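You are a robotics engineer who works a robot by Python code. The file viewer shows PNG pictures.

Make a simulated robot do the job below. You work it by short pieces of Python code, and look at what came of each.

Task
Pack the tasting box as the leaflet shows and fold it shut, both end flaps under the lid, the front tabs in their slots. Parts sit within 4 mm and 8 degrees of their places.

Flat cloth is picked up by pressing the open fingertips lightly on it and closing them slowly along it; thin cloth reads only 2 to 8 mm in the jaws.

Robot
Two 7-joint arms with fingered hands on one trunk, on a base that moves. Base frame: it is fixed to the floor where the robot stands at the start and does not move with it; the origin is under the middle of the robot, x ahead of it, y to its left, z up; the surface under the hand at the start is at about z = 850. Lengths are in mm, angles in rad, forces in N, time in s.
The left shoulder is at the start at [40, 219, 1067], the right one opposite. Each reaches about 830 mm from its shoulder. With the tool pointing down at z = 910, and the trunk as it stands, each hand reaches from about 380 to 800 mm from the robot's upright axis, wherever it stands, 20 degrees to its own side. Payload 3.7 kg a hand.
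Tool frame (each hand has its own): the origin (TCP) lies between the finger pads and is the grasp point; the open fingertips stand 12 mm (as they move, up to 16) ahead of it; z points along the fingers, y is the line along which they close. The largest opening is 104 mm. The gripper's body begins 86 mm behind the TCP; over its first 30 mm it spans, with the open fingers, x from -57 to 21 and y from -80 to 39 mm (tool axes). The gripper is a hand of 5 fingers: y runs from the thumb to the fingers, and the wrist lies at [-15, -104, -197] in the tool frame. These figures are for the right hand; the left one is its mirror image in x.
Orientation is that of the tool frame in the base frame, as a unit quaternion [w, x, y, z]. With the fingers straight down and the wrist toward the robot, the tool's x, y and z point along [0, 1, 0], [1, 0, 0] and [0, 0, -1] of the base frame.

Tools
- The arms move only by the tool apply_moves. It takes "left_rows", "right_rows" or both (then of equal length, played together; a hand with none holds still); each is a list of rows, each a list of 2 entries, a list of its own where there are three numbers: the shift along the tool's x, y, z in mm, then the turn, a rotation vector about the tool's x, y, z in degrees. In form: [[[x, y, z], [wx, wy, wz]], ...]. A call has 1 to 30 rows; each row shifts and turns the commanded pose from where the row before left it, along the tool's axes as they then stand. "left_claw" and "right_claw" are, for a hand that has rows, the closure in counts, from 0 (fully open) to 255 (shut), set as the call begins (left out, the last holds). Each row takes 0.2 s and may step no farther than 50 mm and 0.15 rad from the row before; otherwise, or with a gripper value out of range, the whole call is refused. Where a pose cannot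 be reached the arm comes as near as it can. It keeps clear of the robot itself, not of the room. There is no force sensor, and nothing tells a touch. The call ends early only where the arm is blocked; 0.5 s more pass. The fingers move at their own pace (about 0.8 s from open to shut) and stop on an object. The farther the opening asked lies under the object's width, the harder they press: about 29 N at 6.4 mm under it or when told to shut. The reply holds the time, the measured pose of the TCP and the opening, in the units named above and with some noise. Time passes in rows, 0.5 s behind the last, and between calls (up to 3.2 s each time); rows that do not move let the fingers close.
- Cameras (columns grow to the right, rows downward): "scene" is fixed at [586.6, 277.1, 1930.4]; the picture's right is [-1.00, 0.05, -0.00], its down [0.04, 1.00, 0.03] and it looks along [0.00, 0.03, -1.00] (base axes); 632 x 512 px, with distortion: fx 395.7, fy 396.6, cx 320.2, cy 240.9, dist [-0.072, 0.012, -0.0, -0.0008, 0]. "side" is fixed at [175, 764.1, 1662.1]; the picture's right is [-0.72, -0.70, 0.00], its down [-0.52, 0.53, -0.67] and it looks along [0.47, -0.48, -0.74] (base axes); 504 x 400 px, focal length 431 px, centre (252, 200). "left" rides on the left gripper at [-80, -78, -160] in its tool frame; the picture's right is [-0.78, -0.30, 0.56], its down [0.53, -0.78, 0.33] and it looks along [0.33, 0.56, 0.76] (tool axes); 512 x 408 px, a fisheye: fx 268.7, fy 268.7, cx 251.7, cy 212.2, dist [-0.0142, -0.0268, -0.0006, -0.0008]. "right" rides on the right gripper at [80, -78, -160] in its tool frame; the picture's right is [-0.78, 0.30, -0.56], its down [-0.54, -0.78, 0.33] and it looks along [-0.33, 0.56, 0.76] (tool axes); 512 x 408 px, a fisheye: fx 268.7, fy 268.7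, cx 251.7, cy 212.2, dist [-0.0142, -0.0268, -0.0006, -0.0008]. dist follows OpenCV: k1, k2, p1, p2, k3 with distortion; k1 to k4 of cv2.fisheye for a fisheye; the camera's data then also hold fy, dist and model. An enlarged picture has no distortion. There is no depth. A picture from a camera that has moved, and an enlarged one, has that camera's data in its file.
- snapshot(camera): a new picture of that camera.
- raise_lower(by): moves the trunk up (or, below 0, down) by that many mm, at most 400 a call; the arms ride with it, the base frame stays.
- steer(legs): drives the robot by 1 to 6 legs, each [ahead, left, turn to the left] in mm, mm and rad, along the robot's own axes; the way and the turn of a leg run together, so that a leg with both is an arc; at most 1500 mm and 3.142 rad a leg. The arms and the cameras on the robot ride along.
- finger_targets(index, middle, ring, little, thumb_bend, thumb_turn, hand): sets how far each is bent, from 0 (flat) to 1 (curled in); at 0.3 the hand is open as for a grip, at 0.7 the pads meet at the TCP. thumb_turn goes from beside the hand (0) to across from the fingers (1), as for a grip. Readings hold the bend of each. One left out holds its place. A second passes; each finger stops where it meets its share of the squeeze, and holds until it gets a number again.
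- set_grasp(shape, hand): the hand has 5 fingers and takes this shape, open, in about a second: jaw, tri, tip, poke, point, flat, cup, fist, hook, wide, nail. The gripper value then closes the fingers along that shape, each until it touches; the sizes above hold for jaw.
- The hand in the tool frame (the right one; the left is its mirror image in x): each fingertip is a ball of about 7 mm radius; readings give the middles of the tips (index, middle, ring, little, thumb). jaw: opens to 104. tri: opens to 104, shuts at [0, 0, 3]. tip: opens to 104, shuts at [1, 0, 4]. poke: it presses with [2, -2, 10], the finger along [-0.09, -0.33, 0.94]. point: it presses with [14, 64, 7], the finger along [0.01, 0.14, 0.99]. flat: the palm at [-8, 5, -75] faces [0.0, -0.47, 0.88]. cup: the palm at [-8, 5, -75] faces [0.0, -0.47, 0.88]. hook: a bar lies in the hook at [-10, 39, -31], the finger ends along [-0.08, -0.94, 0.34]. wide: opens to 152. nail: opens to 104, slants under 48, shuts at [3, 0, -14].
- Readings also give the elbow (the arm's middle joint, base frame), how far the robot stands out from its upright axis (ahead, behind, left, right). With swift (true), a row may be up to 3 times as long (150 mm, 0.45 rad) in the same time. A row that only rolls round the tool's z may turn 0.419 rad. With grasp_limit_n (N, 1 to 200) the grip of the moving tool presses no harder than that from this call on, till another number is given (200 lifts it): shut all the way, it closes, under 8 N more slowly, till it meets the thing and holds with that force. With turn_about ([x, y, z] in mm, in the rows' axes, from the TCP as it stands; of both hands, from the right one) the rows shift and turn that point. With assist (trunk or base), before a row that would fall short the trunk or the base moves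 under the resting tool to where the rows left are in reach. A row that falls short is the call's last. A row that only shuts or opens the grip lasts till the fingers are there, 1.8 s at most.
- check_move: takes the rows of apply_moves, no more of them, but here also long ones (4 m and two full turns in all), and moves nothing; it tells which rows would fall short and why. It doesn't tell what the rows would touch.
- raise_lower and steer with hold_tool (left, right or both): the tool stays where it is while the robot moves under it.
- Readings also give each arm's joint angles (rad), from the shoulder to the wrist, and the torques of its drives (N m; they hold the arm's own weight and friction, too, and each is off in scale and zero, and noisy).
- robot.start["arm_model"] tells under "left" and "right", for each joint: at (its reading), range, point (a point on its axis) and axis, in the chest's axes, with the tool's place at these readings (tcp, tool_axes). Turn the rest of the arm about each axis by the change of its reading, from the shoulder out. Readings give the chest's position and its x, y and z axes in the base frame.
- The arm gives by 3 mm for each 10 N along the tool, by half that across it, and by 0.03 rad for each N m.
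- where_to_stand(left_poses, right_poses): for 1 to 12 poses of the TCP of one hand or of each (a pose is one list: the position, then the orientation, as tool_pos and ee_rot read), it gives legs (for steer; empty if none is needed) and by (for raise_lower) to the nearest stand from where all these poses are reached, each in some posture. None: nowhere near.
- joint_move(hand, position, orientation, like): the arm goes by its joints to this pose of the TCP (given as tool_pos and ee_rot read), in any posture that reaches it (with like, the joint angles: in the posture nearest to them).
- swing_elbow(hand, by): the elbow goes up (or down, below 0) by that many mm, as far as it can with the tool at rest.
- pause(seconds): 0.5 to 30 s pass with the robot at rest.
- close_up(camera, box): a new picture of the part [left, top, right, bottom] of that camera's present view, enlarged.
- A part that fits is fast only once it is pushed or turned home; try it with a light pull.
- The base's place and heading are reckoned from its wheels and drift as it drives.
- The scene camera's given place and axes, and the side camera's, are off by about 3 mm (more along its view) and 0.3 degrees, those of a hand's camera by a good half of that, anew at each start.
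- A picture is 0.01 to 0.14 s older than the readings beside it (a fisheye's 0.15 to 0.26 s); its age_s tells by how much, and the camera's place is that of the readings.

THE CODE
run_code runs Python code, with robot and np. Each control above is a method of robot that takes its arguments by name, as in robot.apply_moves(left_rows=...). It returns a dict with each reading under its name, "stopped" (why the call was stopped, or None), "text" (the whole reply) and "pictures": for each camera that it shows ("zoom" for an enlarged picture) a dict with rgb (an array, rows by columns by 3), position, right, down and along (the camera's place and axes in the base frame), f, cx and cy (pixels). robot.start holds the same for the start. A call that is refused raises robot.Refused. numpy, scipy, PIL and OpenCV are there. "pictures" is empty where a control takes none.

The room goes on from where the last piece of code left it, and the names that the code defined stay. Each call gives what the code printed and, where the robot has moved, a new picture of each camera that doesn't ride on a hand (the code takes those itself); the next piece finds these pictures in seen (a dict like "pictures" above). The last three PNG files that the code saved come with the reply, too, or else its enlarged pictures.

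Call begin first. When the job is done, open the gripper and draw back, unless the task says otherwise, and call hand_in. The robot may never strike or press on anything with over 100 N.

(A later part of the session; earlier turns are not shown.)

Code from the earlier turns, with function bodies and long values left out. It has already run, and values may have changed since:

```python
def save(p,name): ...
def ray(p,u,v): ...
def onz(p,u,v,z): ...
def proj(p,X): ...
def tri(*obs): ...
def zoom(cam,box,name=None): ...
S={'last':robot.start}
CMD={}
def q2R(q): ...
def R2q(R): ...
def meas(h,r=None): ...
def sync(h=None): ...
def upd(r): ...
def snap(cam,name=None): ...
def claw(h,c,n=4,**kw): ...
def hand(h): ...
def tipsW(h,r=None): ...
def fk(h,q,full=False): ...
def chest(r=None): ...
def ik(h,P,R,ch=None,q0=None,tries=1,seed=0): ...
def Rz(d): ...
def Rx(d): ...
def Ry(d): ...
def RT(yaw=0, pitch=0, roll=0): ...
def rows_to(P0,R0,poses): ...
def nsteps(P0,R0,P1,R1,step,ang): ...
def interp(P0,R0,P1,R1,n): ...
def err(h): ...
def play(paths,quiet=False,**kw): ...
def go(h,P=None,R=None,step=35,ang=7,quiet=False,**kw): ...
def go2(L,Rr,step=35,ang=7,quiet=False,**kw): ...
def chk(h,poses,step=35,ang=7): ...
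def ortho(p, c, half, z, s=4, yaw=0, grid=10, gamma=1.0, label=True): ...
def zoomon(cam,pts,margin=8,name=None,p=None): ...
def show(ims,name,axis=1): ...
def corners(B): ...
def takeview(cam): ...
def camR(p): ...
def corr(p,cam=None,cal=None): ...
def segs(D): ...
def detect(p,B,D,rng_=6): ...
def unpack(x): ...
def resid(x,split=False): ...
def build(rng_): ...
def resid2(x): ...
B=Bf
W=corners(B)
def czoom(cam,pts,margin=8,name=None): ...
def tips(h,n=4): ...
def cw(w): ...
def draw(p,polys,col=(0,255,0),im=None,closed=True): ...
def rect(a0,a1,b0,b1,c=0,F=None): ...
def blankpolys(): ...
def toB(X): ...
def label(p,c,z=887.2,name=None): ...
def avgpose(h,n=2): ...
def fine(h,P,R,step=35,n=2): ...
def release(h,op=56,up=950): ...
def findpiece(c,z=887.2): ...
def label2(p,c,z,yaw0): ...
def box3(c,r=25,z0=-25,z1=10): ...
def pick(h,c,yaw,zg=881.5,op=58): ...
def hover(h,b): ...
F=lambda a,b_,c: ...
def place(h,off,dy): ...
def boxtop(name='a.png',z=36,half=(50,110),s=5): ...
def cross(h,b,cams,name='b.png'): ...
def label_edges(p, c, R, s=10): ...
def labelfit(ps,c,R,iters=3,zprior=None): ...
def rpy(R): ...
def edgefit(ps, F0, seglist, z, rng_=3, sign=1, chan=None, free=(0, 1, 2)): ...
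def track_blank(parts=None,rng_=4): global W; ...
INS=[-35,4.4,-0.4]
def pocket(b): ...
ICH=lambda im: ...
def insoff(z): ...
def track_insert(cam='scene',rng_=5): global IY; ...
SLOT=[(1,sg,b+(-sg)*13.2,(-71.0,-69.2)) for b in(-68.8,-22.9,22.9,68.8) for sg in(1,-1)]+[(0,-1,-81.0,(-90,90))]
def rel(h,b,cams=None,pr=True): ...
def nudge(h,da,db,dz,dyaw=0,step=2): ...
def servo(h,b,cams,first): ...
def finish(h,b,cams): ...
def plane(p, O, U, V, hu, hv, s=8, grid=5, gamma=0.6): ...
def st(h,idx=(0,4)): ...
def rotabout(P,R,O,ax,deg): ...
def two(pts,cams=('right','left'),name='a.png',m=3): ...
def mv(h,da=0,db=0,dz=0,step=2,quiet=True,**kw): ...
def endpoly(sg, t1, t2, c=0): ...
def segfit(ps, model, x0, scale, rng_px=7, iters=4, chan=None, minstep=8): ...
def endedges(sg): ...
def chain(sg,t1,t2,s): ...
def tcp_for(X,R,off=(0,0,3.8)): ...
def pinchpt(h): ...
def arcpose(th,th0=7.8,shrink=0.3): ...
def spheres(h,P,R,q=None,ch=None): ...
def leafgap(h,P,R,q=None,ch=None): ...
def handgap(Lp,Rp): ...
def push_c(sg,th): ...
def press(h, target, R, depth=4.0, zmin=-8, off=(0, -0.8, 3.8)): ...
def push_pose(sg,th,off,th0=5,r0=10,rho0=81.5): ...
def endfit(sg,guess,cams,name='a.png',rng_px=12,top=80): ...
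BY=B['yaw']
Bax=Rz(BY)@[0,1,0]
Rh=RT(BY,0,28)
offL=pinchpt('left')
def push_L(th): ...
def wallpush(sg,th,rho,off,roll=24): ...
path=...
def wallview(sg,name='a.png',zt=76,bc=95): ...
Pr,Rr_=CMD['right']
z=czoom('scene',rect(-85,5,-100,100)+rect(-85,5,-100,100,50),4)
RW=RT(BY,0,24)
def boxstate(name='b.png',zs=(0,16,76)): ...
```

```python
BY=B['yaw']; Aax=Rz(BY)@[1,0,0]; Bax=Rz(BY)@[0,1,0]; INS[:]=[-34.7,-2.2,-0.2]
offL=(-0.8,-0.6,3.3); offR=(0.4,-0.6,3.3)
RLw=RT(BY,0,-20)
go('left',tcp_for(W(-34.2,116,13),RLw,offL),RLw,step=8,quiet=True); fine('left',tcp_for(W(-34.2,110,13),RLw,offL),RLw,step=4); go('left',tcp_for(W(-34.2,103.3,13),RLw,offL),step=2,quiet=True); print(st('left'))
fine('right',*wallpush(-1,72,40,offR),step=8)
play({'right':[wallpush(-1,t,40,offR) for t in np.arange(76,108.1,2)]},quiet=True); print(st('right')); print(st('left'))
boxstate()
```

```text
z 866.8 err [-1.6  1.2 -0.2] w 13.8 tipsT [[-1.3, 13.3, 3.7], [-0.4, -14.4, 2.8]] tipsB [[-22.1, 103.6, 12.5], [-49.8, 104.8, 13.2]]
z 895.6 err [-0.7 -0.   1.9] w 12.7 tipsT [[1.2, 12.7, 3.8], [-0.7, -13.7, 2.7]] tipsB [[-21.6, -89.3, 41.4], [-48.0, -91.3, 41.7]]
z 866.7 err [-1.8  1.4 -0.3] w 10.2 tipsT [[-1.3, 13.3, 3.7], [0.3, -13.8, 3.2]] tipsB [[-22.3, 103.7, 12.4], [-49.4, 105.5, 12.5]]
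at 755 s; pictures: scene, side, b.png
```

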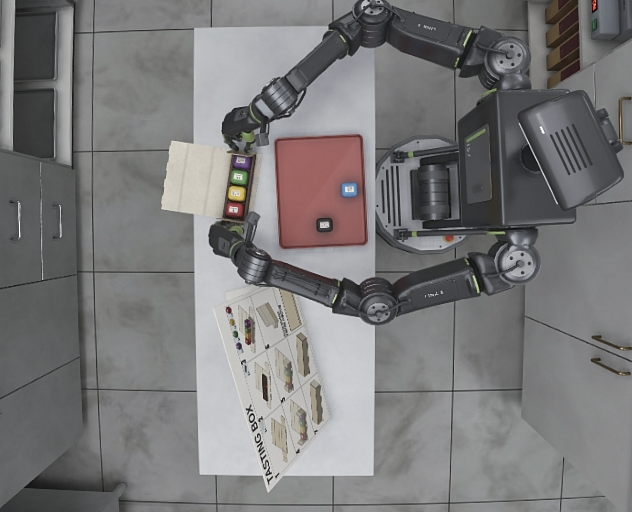

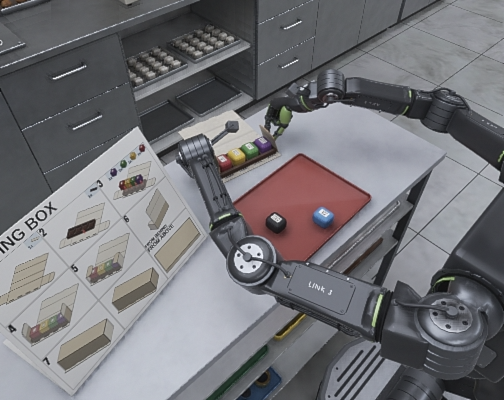

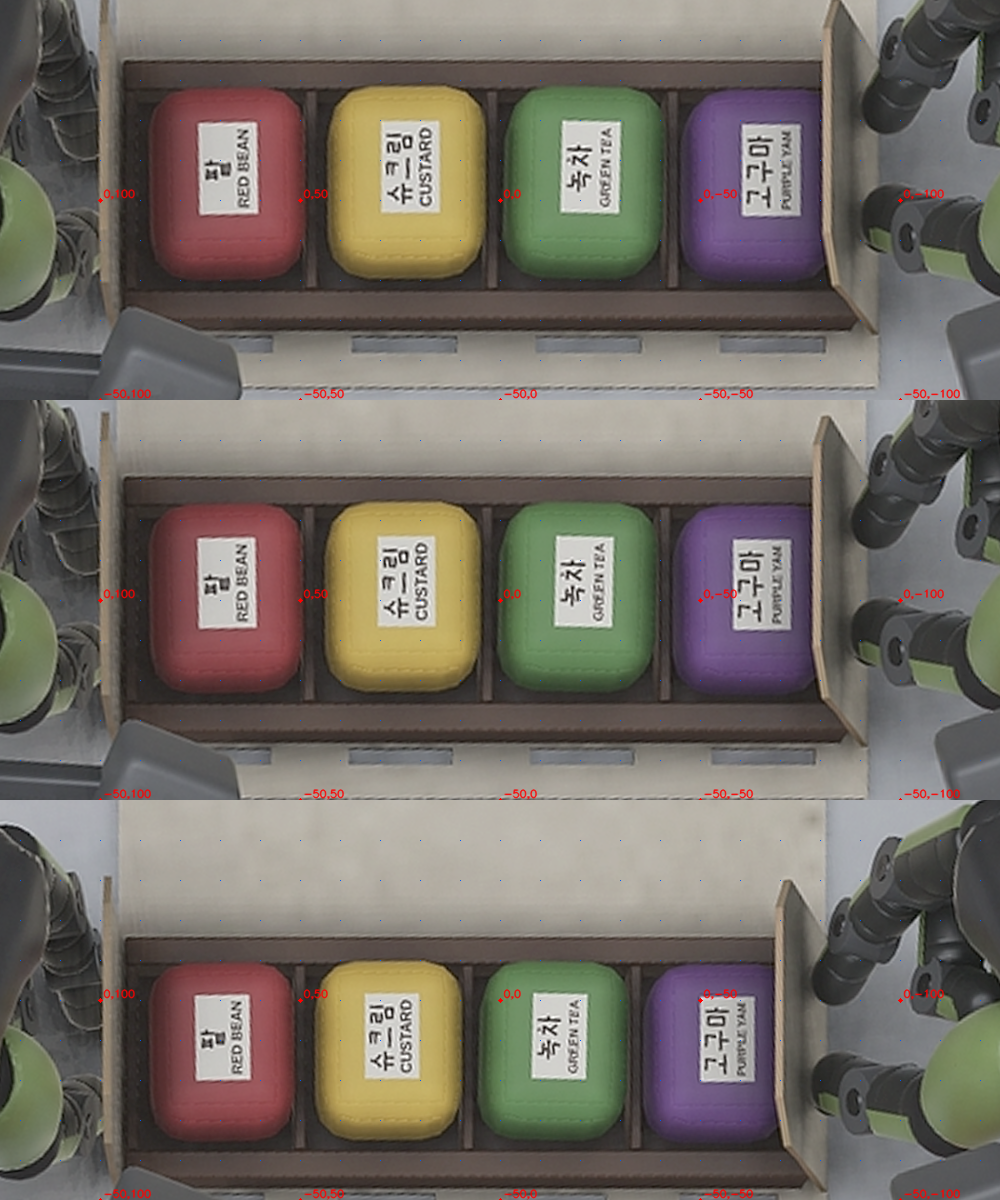

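```python
robot.pause(seconds=25)
play({'right':[wallpush(-1,t,40,offR) for t in np.arange(104,70,-4)]},quiet=True)
mv('left',db=8,step=3)
track_blank(parts=[0,1,2,6,7],rng_=4); BY=B['yaw']; Aax=Rz(BY)@[1,0,0]; Bax=Rz(BY)@[0,1,0]
RRw=RT(BY,0,20)
go('right',tcp_for(W(-34.2,-114,13),RRw,offR),RRw,step=8,quiet=True); fine('right',tcp_for(W(-34.2,-110,13),RRw,offR),RRw,step=4); go('right',tcp_for(W(-34.2,-103.3,13),RRw,offR),step=2,quiet=True); print(st('right'))
fine('left',*wallpush(1,74,40,offL),step=8)
play({'left':[wallpush(1,t,40,offL) for t in np.arange(76,108.1,2)]},quiet=True); print(st('right')); print(st('left'))
boxstate()
```

```text
blank moved [-0.1  1.  -0.1] 101 0.06 now [835.5 138.6 -11.5]
z 866.9 err [-0.1  0.4 -0.2] w 13.9 tipsT [[1.0, 12.0, 3.7], [0.2, -14.4, 3.7]] tipsB [[-21.7, -102.3, 12.5], [-48.1, -102.9, 12.5]]
z 866.9 err [ 0.   0.2 -0.2] w 13.9 tipsT [[1.0, 12.0, 3.7], [0.2, -14.4, 3.7]] tipsB [[-21.6, -102.5, 12.5], [-48.0, -103.1, 12.5]]
z 895.0 err [0.3 0.2 1.4] w 8.6 tipsT [[-0.5, 12.3, 3.6], [0.3, -13.8, 3.2]] tipsB [[-21.1, 90.4, 40.7], [-47.2, 91.3, 40.8]]
at 794 s; pictures: scene, side, b.png
```

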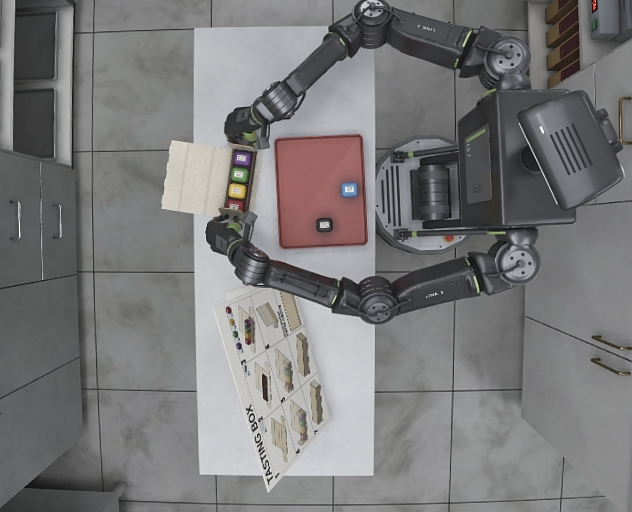

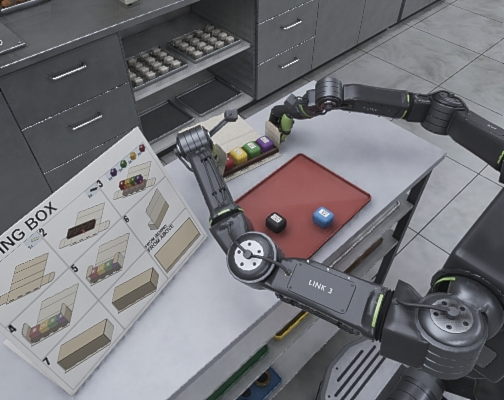

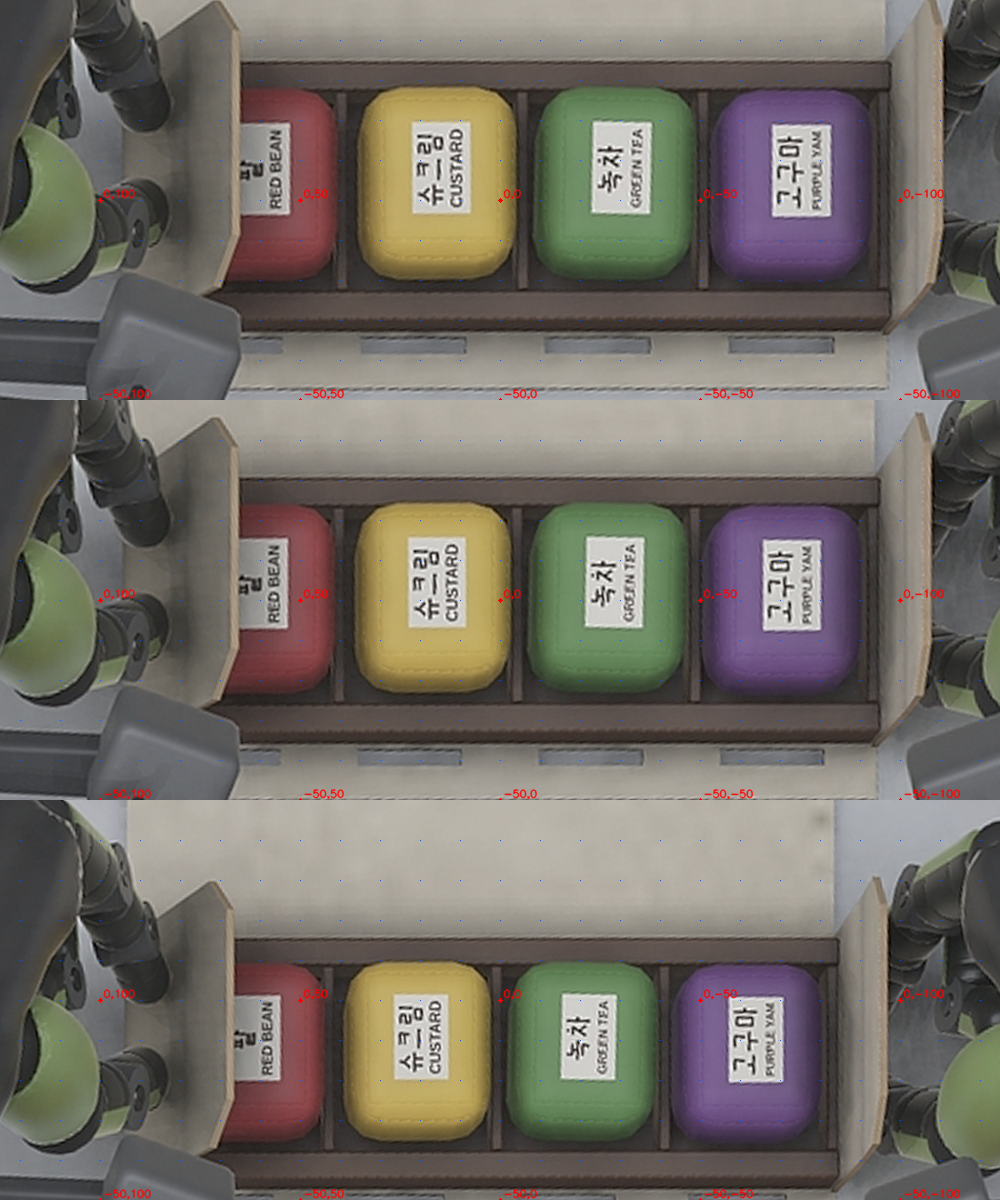

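```python
robot.pause(seconds=25)
play({'left':[wallpush(1,t,40,offL) for t in np.arange(104,72,-4)]},quiet=True)
mv('right',db=-8,step=3)
track_blank(parts=[0,1,2,6,7],rng_=4); BY=B['yaw']; Aax=Rz(BY)@[1,0,0]; Bax=Rz(BY)@[0,1,0]
def pieces(pr=True):
    z=czoom('scene',rect(-85,5,-100,100)+rect(-85,5,-100,100,50),4); out=[]
    x,n,m=edgefit([z],((B['x'],B['y']),B['yaw']),SLOT,B['z'],3)
    for b in (66.7,22.2,-22.2,-66.7):
        c=W(-34.2,b); cc,yw,sz,im=label2(z,c,B['z']+37,B['yaw']); q=toB(np.r_[cc,0])[:2]-x[:2]-[-34.2,b]; q[0]+=np.radians(x[2])*b; out.append([q[0],q[1],yw-B['yaw']-x[2],sz[0],sz[1]])
    s=8; im=ortho(z,W(-34.2+x[0],x[1]),(40,100),B['z']+16,s=s,yaw=B['yaw']+x[2],grid=0).astype(float)
    row=im[int((40+20.5)*s):int((40+23.5)*s)].mean((0,2)); bs=100-(np.arange(len(row))+.5)/s; d=[]
    for b in (44.4,0,-44.4):
        sel=np.abs(bs-b)<6; sm=np.convolve(row,np.ones(21)/21,'same'); d.append(bs[sel][np.argmax(sm[sel])]-b)
    if pr: print('blank off',x,'dividers',np.array(d)); print(np.array(out))
    return np.median(d)
pieces()
RLw=RT(BY,0,-20)
go('left',tcp_for(W(-34.2,114,13),RLw,offL),RLw,step=8,quiet=True); fine('left',tcp_for(W(-34.2,110,13),RLw,offL),RLw,step=4); go('left',tcp_for(W(-34.2,103,13),RLw,offL),step=2,quiet=True)
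fine('right',*wallpush(-1,76,40,offR),step=8)
play({'right':[wallpush(-1,t,40,offR) for t in np.arange(78,100.1,2)]},quiet=True)
th=100
for k in range(6):
    d=pieces(False); print(th,d)
    if d>-0.5: break
    th+=min(2.5,max(1,-d*1.2)); play({'right':[wallpush(-1,th,40,offR)]},quiet=True)
play({'right':[wallpush(-1,t,40,offR) for t in np.arange(th-4,72,-4)]},quiet=True); mv('left',db=10,step=3)
track_blank(parts=[0,1,2,6,7],rng_=4); pieces(); boxstate(zs=(16,76))
```

```text
blank moved [-0.1 -1.1 -0.2] 103 0.06 now [835.2 137.5 -11.7]
blank off [-0.  -0.1 -0. ] dividers [-2.8 -2.9 -3. ]
[[-0.5 -4.5 -0.1 22.3 14.3]
 [-0.2 -3.7  0.1 22.2 14.2]
 [-0.3 -2.8 -1.1 22.2 14.3]
 [-1.  -1.7 -0.1 22.2 14.3]]
100 -0.3125
blank moved [ 0.1 -0.3 -0. ] 102 0.02 now [835.3 137.2 -11.7]
blank off [-0.  -0.1 -0.1] dividers [-0.3 -0.4 -0.4]
[[-0.6 -2.  -0.1 22.3 14.3]
 [-0.3 -1.1  0.2 22.2 14.2]
 [-0.3 -0.2 -1.  22.2 14.2]
 [-1.   0.8  0.  22.2 14.2]]
at 834 s; pictures: scene, side, b.png
```

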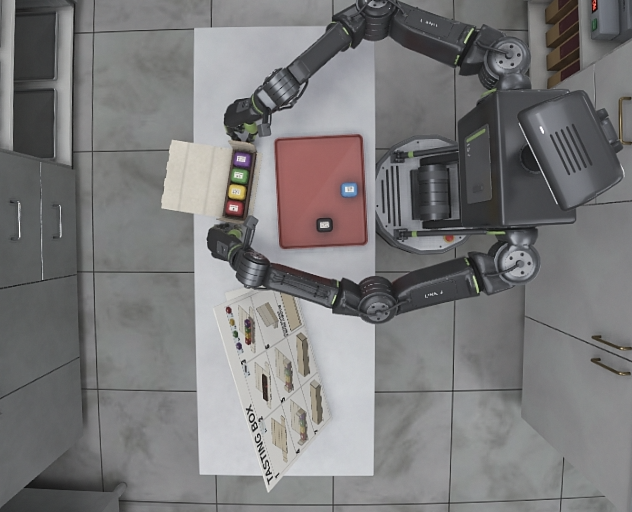

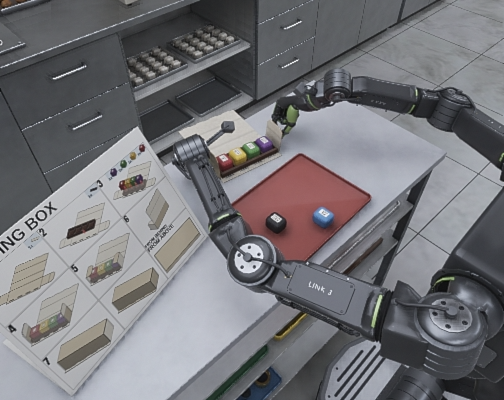

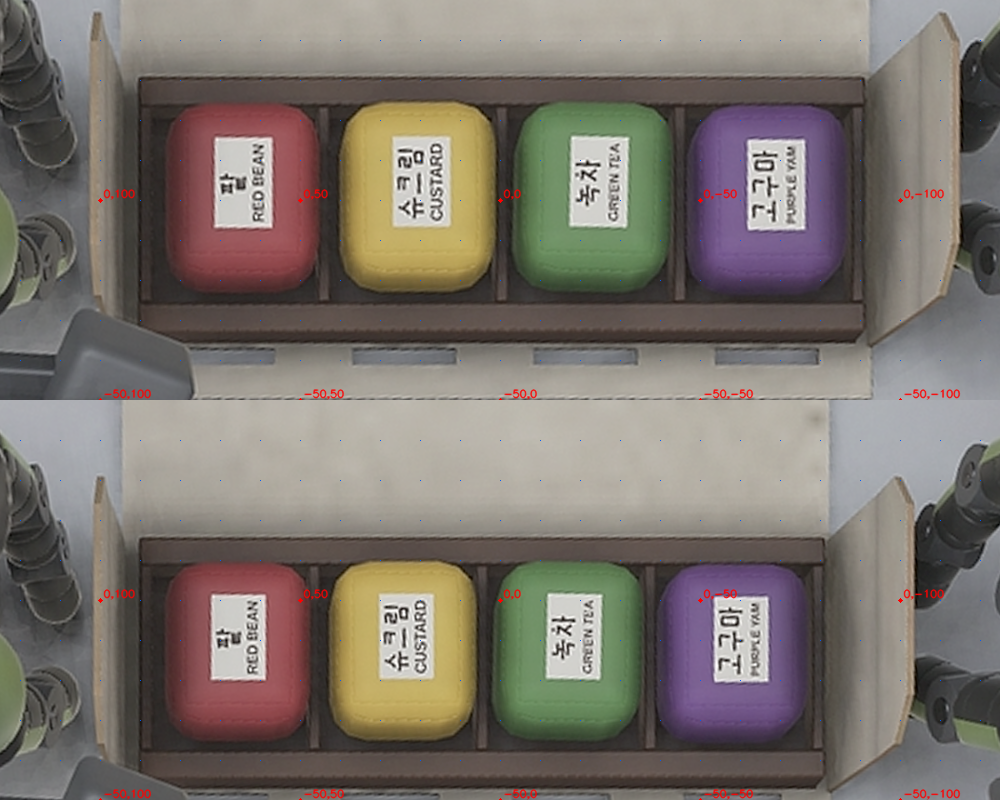

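```python
BY=B['yaw']; Aax=Rz(BY)@[1,0,0]; Bax=Rz(BY)@[0,1,0]
def flappose(sg,gam,phi,off,s=22,gap=0):
    g,ph=np.radians(gam),np.radians(phi); hh=np.interp(phi,[120,180],[7.8,9.6])+gap
    x=47*np.sin(g)-s*np.cos(ph)-hh*np.sin(ph); z=-0.8+47*np.cos(g)+s*np.sin(ph)-hh*np.cos(ph)
    R=RT(BY,0,-sg*22); return tcp_for(W(-34.2,sg*(95-x),z),R,off),R
seq=[(-5,85),(-2,89),(1,93),(4,98),(6,103),(8,108),(8.5,114),(8.5,120),(8.5,127),(8,134),(7,141),(6,148)]
L0=flappose(1,-5,85,offL,gap=7); R0_=flappose(-1,-5,85,offR,gap=7)
print(leafgap('left',*L0,ik('left',*L0)[0][1]),handgap(flappose(1,0,196,offL),flappose(-1,0,196,offR)))
go2((L0[0]-[0,0,30],L0[1]),(R0_[0]-[0,0,20],R0_[1]),step=8,quiet=True)
fine('left',*L0,step=10); fine('right',*R0_,step=10)
play({'left':[flappose(1,g,p,offL) for g,p in seq],'right':[flappose(-1,g,p,offR) for g,p in seq]},quiet=True); print(st('left')); print(st('right'))
a=czoom('left',box3(W(-34,85,45),45,-45,35),3); b=czoom('right',box3(W(-34,-85,45),45,-45,35),3); show([a['rgb'],b['rgb']],'a.png')
boxstate(zs=(16,))
```

```text
25.570346888551455 69.52206097745994
z 918.4 err [ 0.1 -0.4 -0.4] w 11.2 tipsT [[0.5, 13.8, 3.4], [0.0, -14.0, 3.1]] tipsB [[-19.6, 76.7, 63.9], [-47.4, 76.4, 64.4]]
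z 919.1 err [-1.3  0.9  0.1] w 16.1 tipsT [[0.6, 13.3, 3.1], [-0.2, -14.2, 2.3]] tipsB [[-21.8, -75.3, 65.3], [-49.3, -76.3, 65.7]]
at 843 s; pictures: scene, side, a.png, b.png
```

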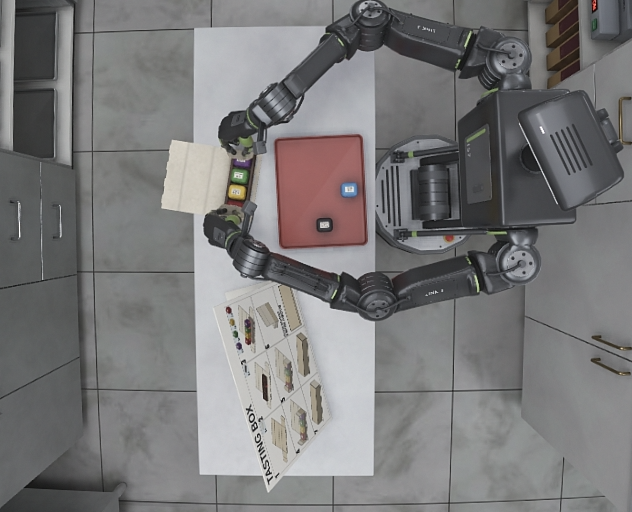

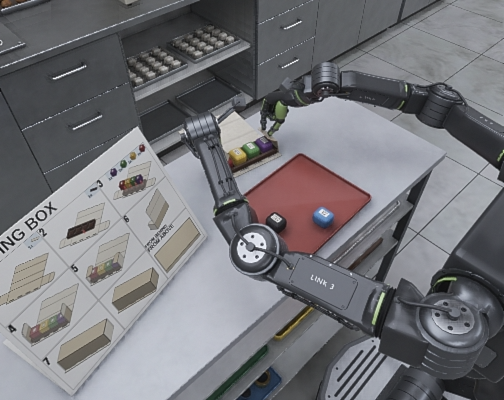

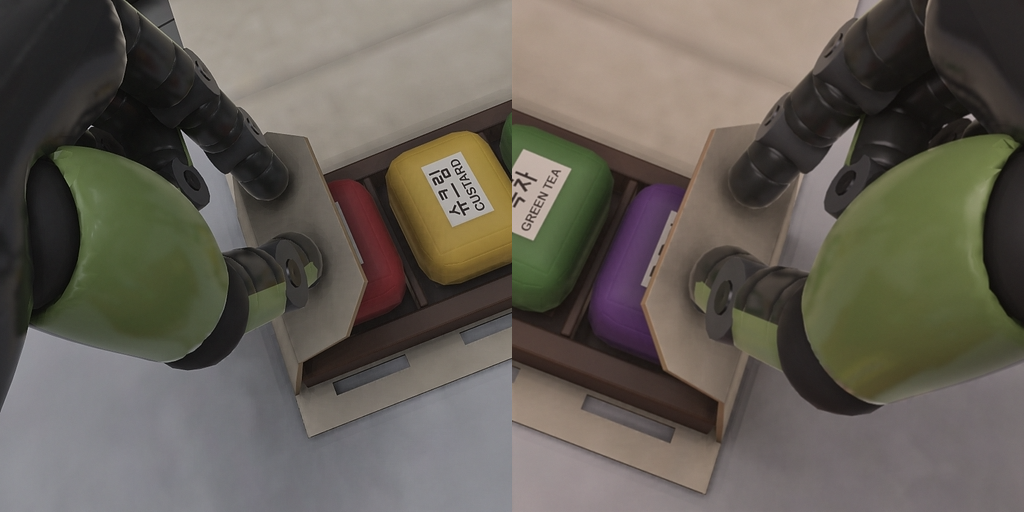

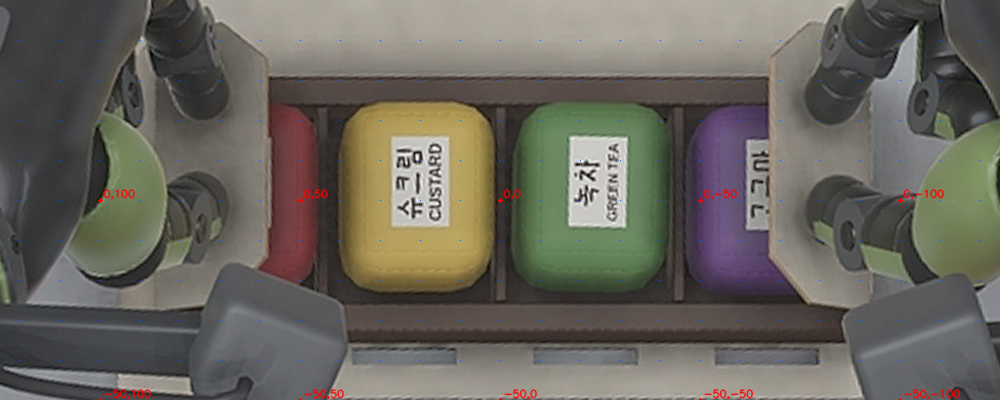

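```python
def fp(sg,b,z,off): 
    R=RT(BY,0,-sg*22); return tcp_for(W(-34.2,sg*b,z),R,off),R
seq=[(75.5,62),(75,59.5),(75,57),(75.3,54.5),(75.8,52.5),(76.2,51)]
play({'left':[fp(1,b,z,offL) for b,z in seq],'right':[fp(-1,b,z,offR) for b,z in seq]},quiet=True); print(st('left'),S['last']['left_joint torques'][0]); print(st('right'),S['last']['right_joint torques'][0])
for k in range(3):
    act={h:[(CMD[h][0]-[0,0,1.2],CMD[h][1])] for h in ('left','right') if err(h)[0][2]<2.6}
    if not act: break
    play(act,quiet=True); print(st('left'),S['last']['left_joint torques'][0]); print(st('right'),S['last']['right_joint torques'][0])
a=czoom('left',box3(W(-34,85,35),45,-35,25),3); b=czoom('right',box3(W(-34,-85,35),45,-35,25),3); show([a['rgb'],b['rgb']],'a.png')
boxstate(zs=(16,47))
```

```text
z 908.1 err [-0.6 -1.7  3.2] w 11.2 tipsT [[-1.0, 12.6, 4.4], [-1.5, -13.3, 2.8]] tipsB [[-21.2, 73.7, 53.3], [-47.1, 74.0, 54.9]] 13.93
z 907.5 err [-0.7  1.2  2.4] w 14.1 tipsT [[1.1, 12.1, 3.1], [0.9, -14.3, 3.4]] tipsB [[-22.4, -74.6, 53.9], [-48.8, -74.6, 53.5]] 15.17
z 908.1 err [-1.1 -2.   3.2] w 14.6 tipsT [[-1.1, 12.0, 2.9], [0.4, -13.0, 3.1]] tipsB [[-22.2, 73.8, 54.7], [-47.2, 75.2, 53.9]] 14.54
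z 908.0 err [-1.   1.5  4.1] w 11.8 tipsT [[1.8, 12.6, 4.6], [1.2, -13.7, 3.2]] tipsB [[-22.3, -73.1, 53.3], [-48.6, -74.2, 54.3]] 13.42
at 846 s; pictures: scene, side, a.png, b.png
```

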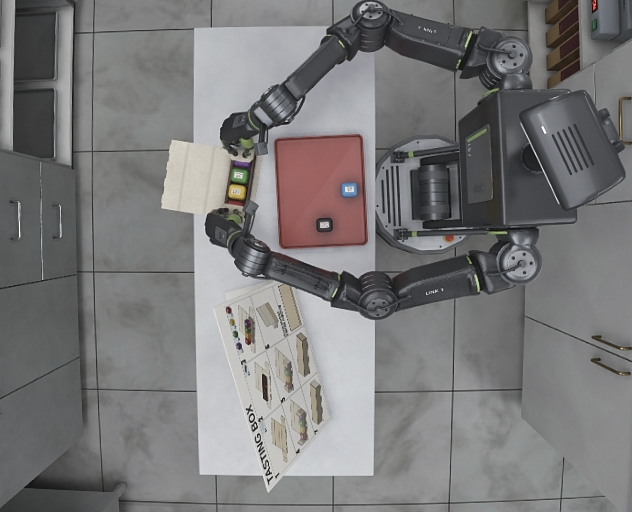

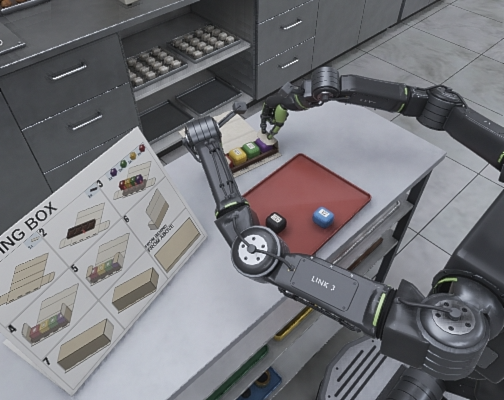

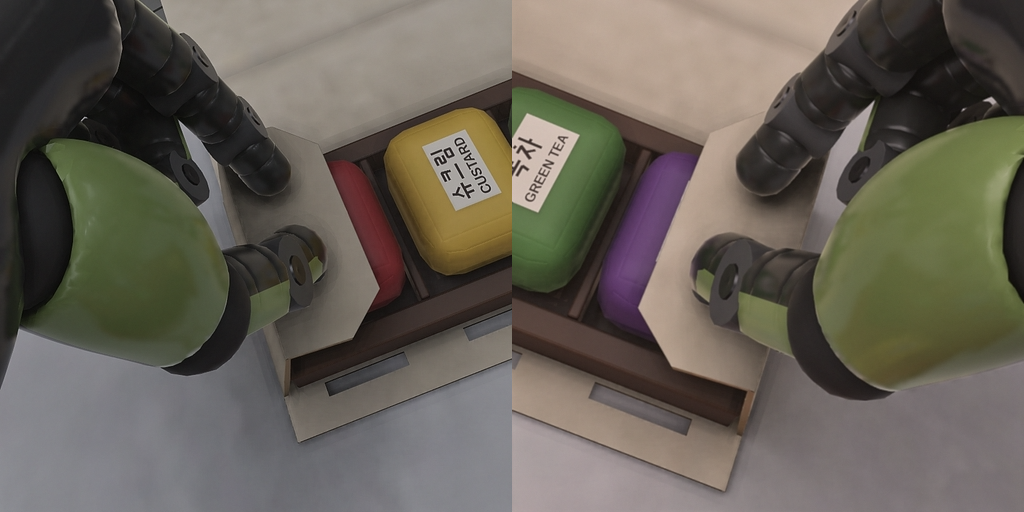

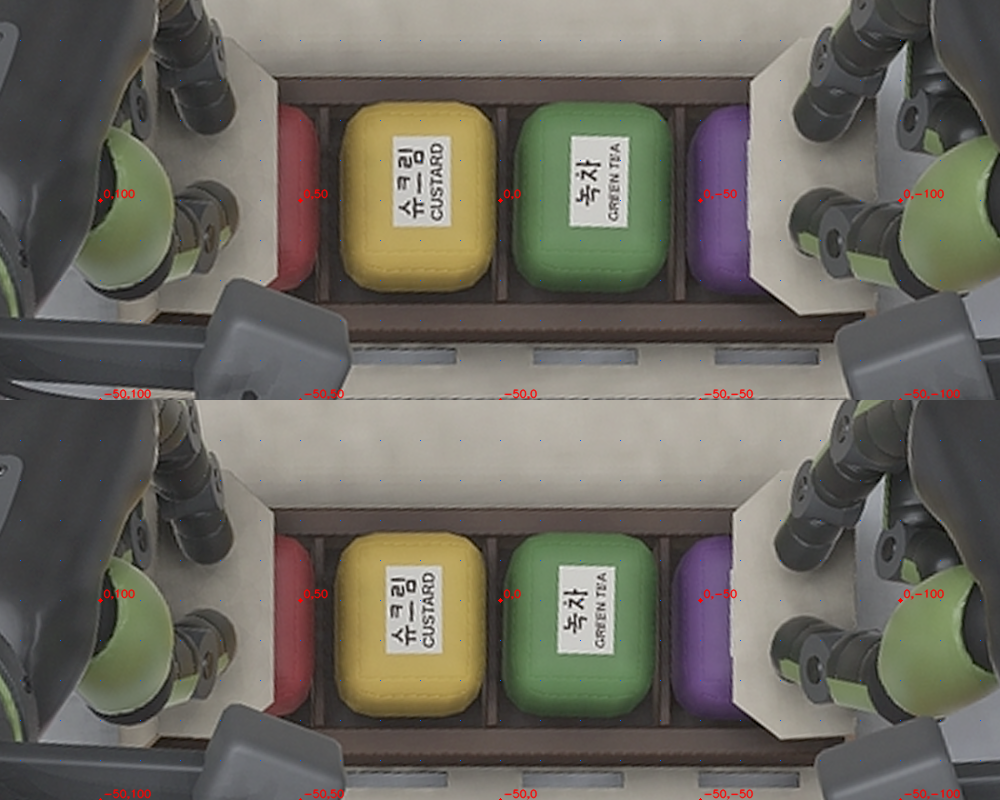

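```python
play({'left':[fp(1,b,z,offL) for b,z in [(76,52.5),(75.5,54.5),(77,55),(79,55),(81,55),(82.5,55)]],'right':[fp(-1,b,z,offR) for b,z in [(76,52.5),(75.5,54.5),(76.5,55),(78,55),(79.5,55),(80.5,55)]]},quiet=True)
play({'left':[fp(1,82.5,z,offL) for z in (53.8,52.5)],'right':[fp(-1,80.5,z,offR) for z in (53.8,52.3)]},quiet=True)
print(st('left'),S['last']['left_joint torques'][0]); print(st('right'),S['last']['right_joint torques'][0])
a=czoom('left',box3(W(-34,85,35),45,-35,25),3); b=czoom('right',box3(W(-34,-85,35),45,-35,25),3); show([a['rgb'],b['rgb']],'a.png')
boxstate(zs=(38,47))
```

```text
z 908.7 err [-0.4 -0.6  2.3] w 14.9 tipsT [[-1.0, 13.3, 4.0], [-0.6, -14.1, 2.9]] tipsB [[-20.6, 81.3, 54.2], [-48.0, 82.2, 55.1]] 14.96
z 908.8 err [-1.   1.9  2.4] w 13.2 tipsT [[1.8, 12.6, 4.6], [1.2, -13.5, 3.1]] tipsB [[-22.4, -77.0, 54.0], [-48.5, -78.2, 55.2]] 15.36
at 848 s; pictures: scene, side, a.png, b.png
```

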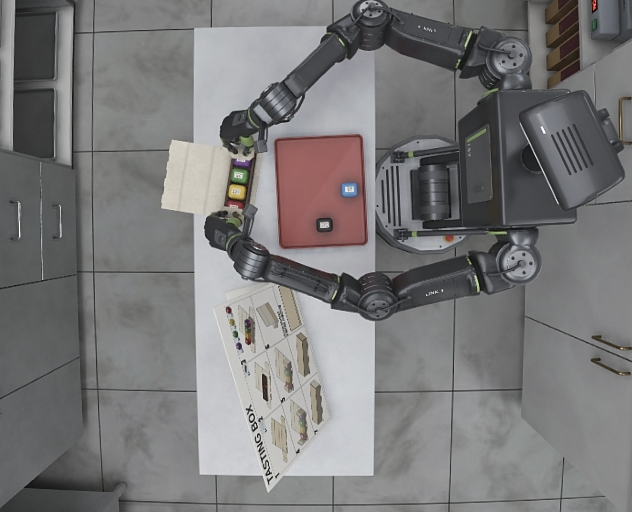

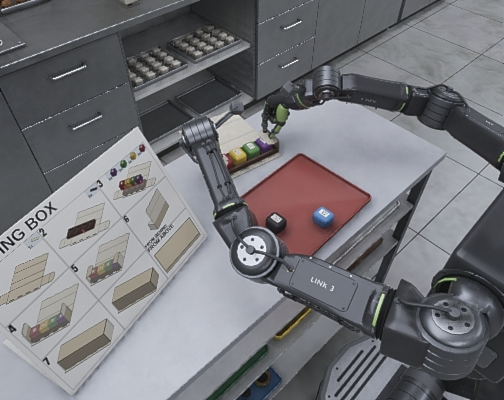

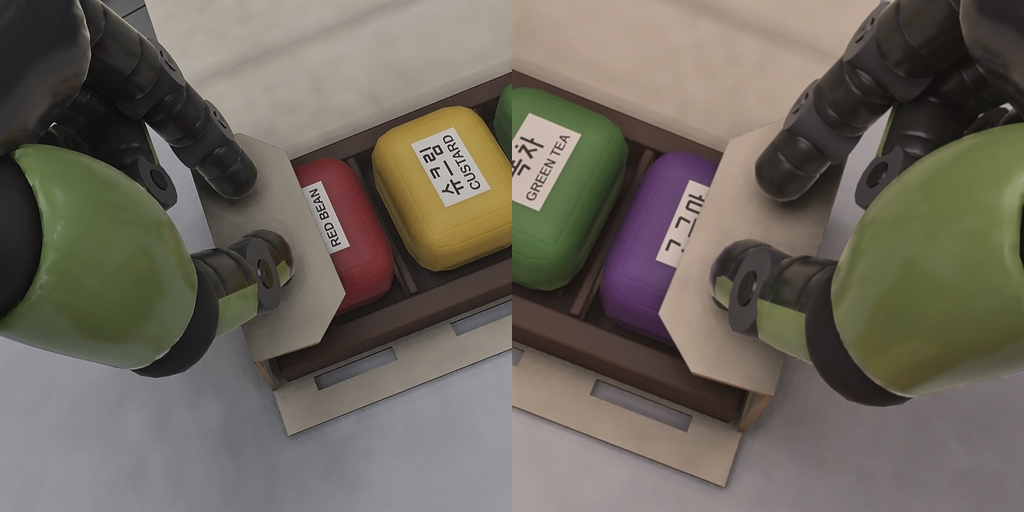

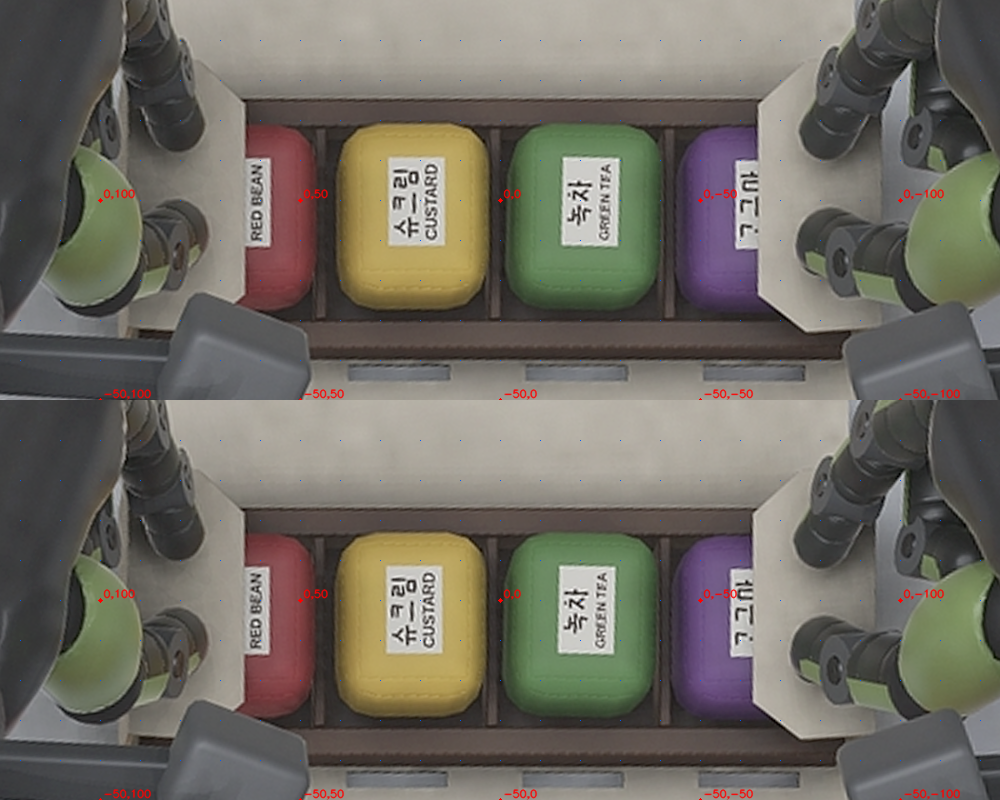

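```python
robot.pause(seconds=30)
play({'left':[fp(1,b,z,offL) for b,z in [(82.5,55),(83,58),(84,62),(86,67),(88,75),(92,95)]],'right':[fp(-1,b,z,offR) for b,z in [(80.5,55),(81,58),(82,62),(84,67),(86,75),(90,95)]]},quiet=True)
go2((W(-150,150,130),RT(BY,10,0)),(W(-130,-190,110),RT(BY+15,15,10)),quiet=True)
print(leafgap('left',*CMD['left'],S['last']['left_joint angles']))
track_blank(parts=[0,1,2,6,7],rng_=4); boxstate(zs=(16,50))
endfit(1,[85,83],('left','right'),'a.png',top=55,rng_px=8); endfit(-1,[85,83],('left','right'),'c.png',top=55,rng_px=8)
```

```text
53.119204582951426
blank moved [0.1 0.1 0. ] 100 0.07 now [835.4 137.2 -11.7]
end 1 [84.3 83.6] 95 1.25
end -1 [83.9 79. ] 81 1.68
at 882 s; pictures: scene, side, b.png, a.png, c.png
```

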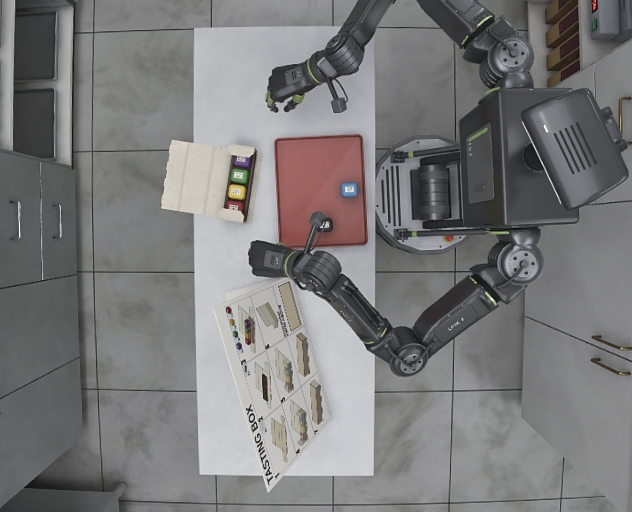

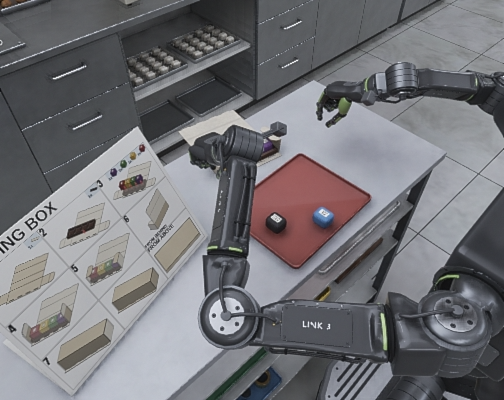

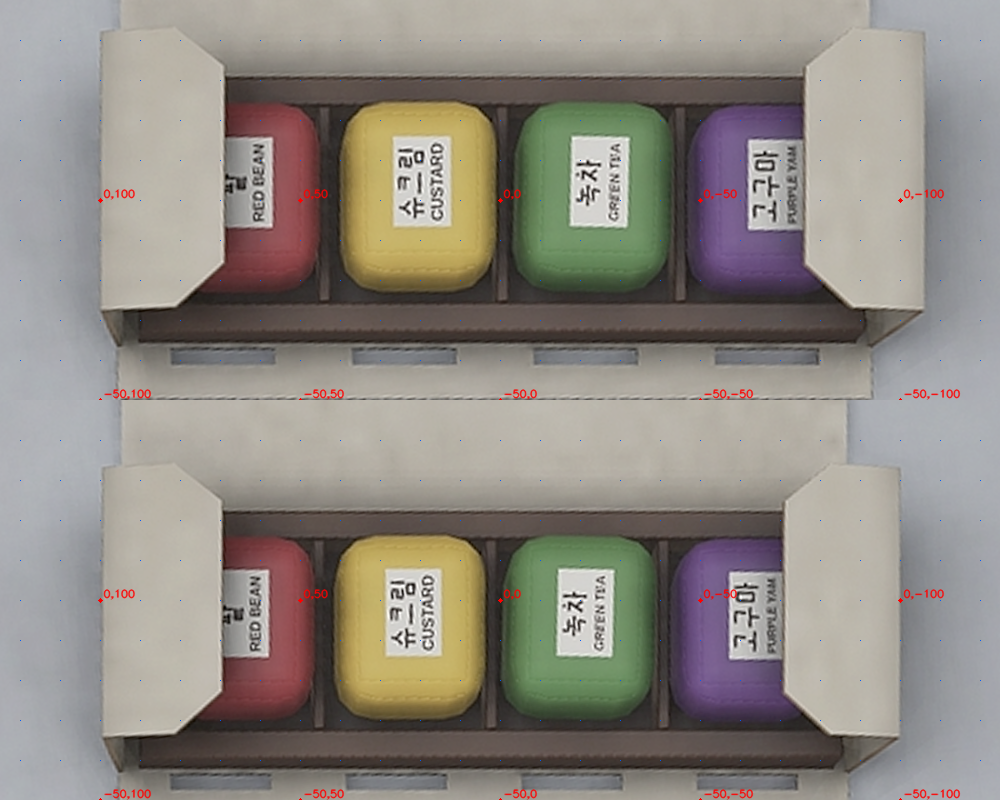

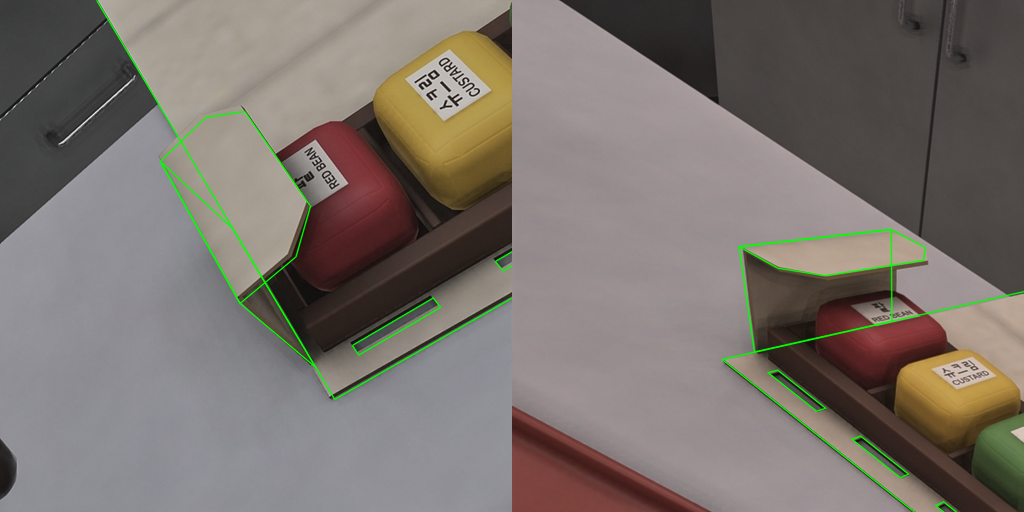

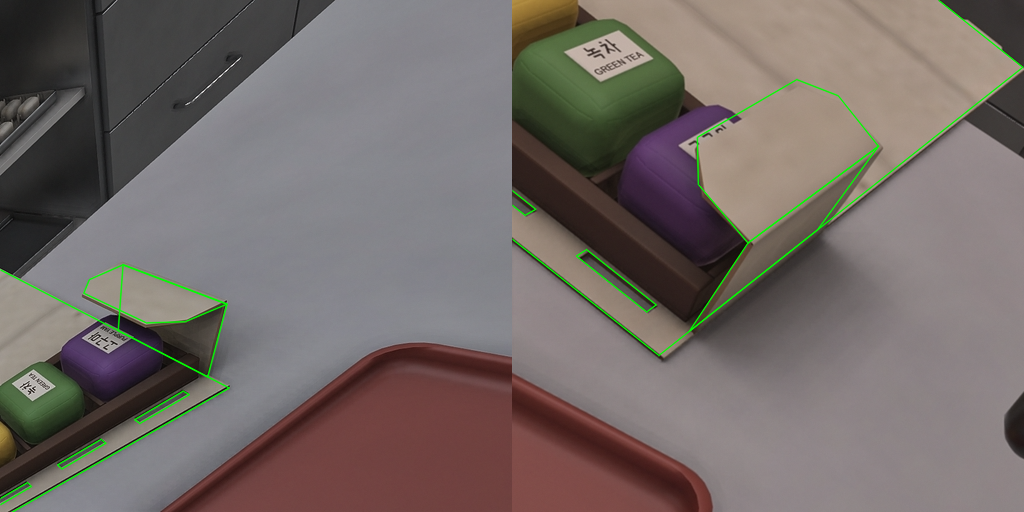

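```python
go2((np.array((600,320,1000.)),RT(-35,10)),(np.array((690,60,1020.)),RT(35,0,25)),quiet=True)
upd(robot.set_grasp(shape='hook',hand='right')); robot.pause(seconds=1)
T,Pw=tips('right',2); hand('right'); P,R=avgpose('right',1)
c=P+R@[5,10,-50]; z=czoom('left',box3(c,70,-60,60),2); print(R.T@(z['position']-c))
show(plane(z,P+R@[8,0,-50],R[:,1],-R[:,2],90,70,s=5,grid=10),'a.png'); snap('right','b.png');
```

```text
right hook w 39.9 bend [0.59, 0.52, 0.58, 0.68, 0.74, 0.13] tips [[8.1, 33.6, -16.9], [-10.2, 37.5, -10.1], [-27.9, 31.4, -15.0], [-46.8, 21.2, -30.1], [50.0, 48.9, -42.5]]
[346.3 -41.2  76.2]
at 888 s; pictures: scene, side, a.png, b.png
```

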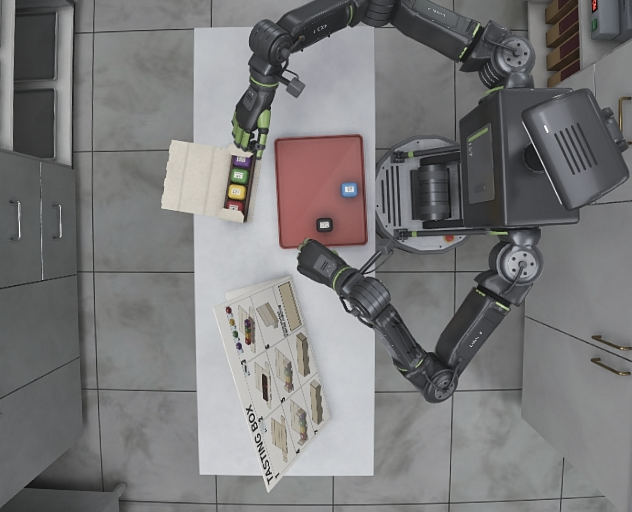

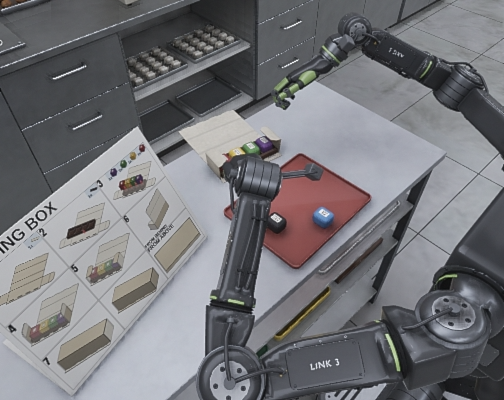

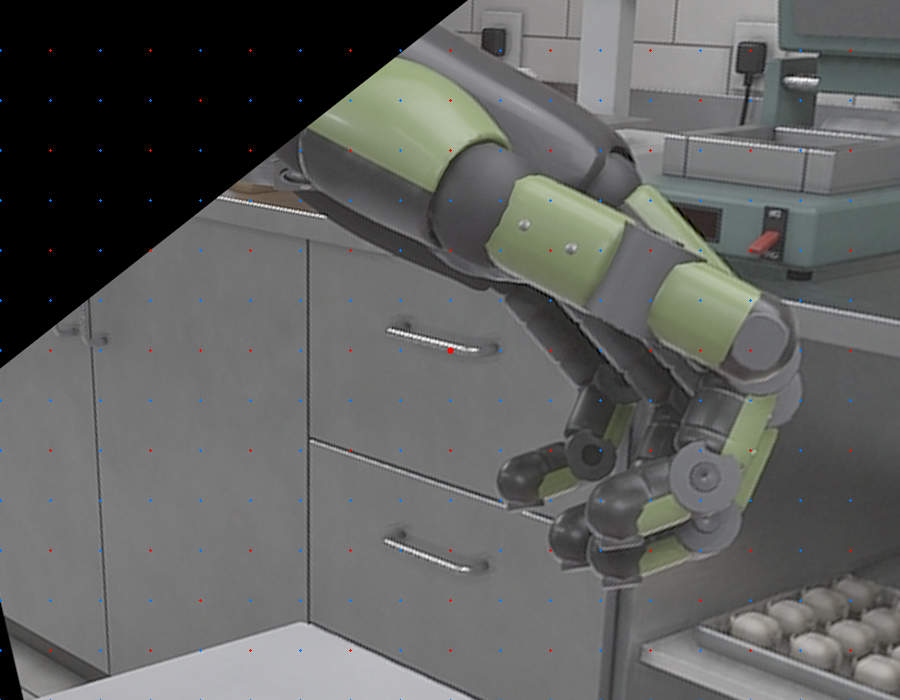

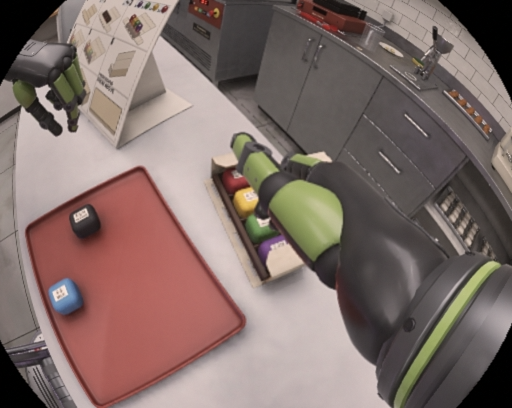

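```python
go2((np.array((560,330,1040.)),RT(0)),(np.array((640,-30,1040.)),RT(0)),quiet=True)
upd(robot.set_grasp(shape='point',hand='left')); robot.pause(seconds=1); T,_=tips('left',2); hand('left')
offH=np.array([8.1,33.6,-16.9]); offP=T[0]
def hookpose(a,z,b=-74,pitch=15,roll=15,yaw=0):
    R=RT(B['yaw']+yaw,pitch,roll); return tcp_for(W(a,b,z),R,offH),R
RP=RT(B['yaw'],10,0); holdP=(tcp_for(W(-24,14,45),RP,offP),RP)
tests=[('h0','right',hookpose(187,-11)),('h0p22','right',hookpose(187,-11,pitch=22)),('h45','right',hookpose(121,108)),('h105','right',hookpose(-32,158)),('hold','left',holdP)]
for bx,by,hd,bz in [(119,150,0,1066),(150,150,0,1066),(150,150,12,1066),(150,170,15,1030)]:
    ch=(np.array([bx,by,bz]),Rz(hd)); out=[]
    for nm,h,(P,R) in tests:
        e,q,el=ik(h,P,R,ch,tries=1)[0]; out.append(f'{nm}:{e:.0f} j4={q[3]:.2f} el={np.round(el)}')
    print(bx,by,hd,bz,out)
print(robot.where_to_stand(right_poses=[list(hookpose(187,-11)[0])+R2q(hookpose(187,-11)[1])])['text'])
```

```text
left point w 0.2 bend [0.29, 1.0, 1.0, 1.0, 0.98, 0.87] tips [[-14.1, 62.2, 0.3], [10.7, -7.6, -57.3], [25.8, -9.6, -62.6], [36.2, -10.2, -67.1], [-18.9, 31.1, -27.9]]
119 150 0 1066 ['h0:51 j4=0.13 el=[ 468.  -38. 1009.]', 'h0p22:45 j4=0.13 el=[ 466.  -37. 1000.]', 'h45:0 j4=0.51 el=[ 474.  -85. 1066.]', 'h105:0 j4=1.55 el=[ 445. -203. 1087.]', 'hold:0 j4=1.41 el=[ 457.  461. 1021.]']
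150 150 0 1066 ['h0:24 j4=0.13 el=[ 499.  -37. 1011.]', 'h0p22:17 j4=0.13 el=[ 497.  -36. 1001.]', 'h45:0 j4=0.87 el=[ 498. -137. 1058.]', 'h105:0 j4=1.70 el=[ 471. -214. 1068.]', 'hold:0 j4=1.56 el=[ 482.  476. 1017.]']
150 150 12 1066 ['h0:0 j4=0.61 el=[ 542. -101. 1005.]', 'h0p22:0 j4=0.72 el=[ 536. -116.  991.]', 'h45:0 j4=1.22 el=[ 527. -177. 1049.]', 'h105:0 j4=1.90 el=[ 501. -229. 1074.]', 'hold:0 j4=1.32 el=[ 446.  453. 1024.]']
150 170 15 1030 ['h0:0 j4=0.81 el=[ 546. -118.  983.]', 'h0p22:0 j4=0.90 el=[ 540. -131.  969.]', 'h45:0 j4=1.28 el=[ 529. -173. 1027.]', 'h105:0 j4=1.93 el=[ 499. -222. 1051.]', 'hold:0 j4=1.21 el=[ 442.  448. 1013.]']
legs: [[0.0, 0.0, 1.047]]
by: -100.0
at 894 s; pictures: scene, side
```

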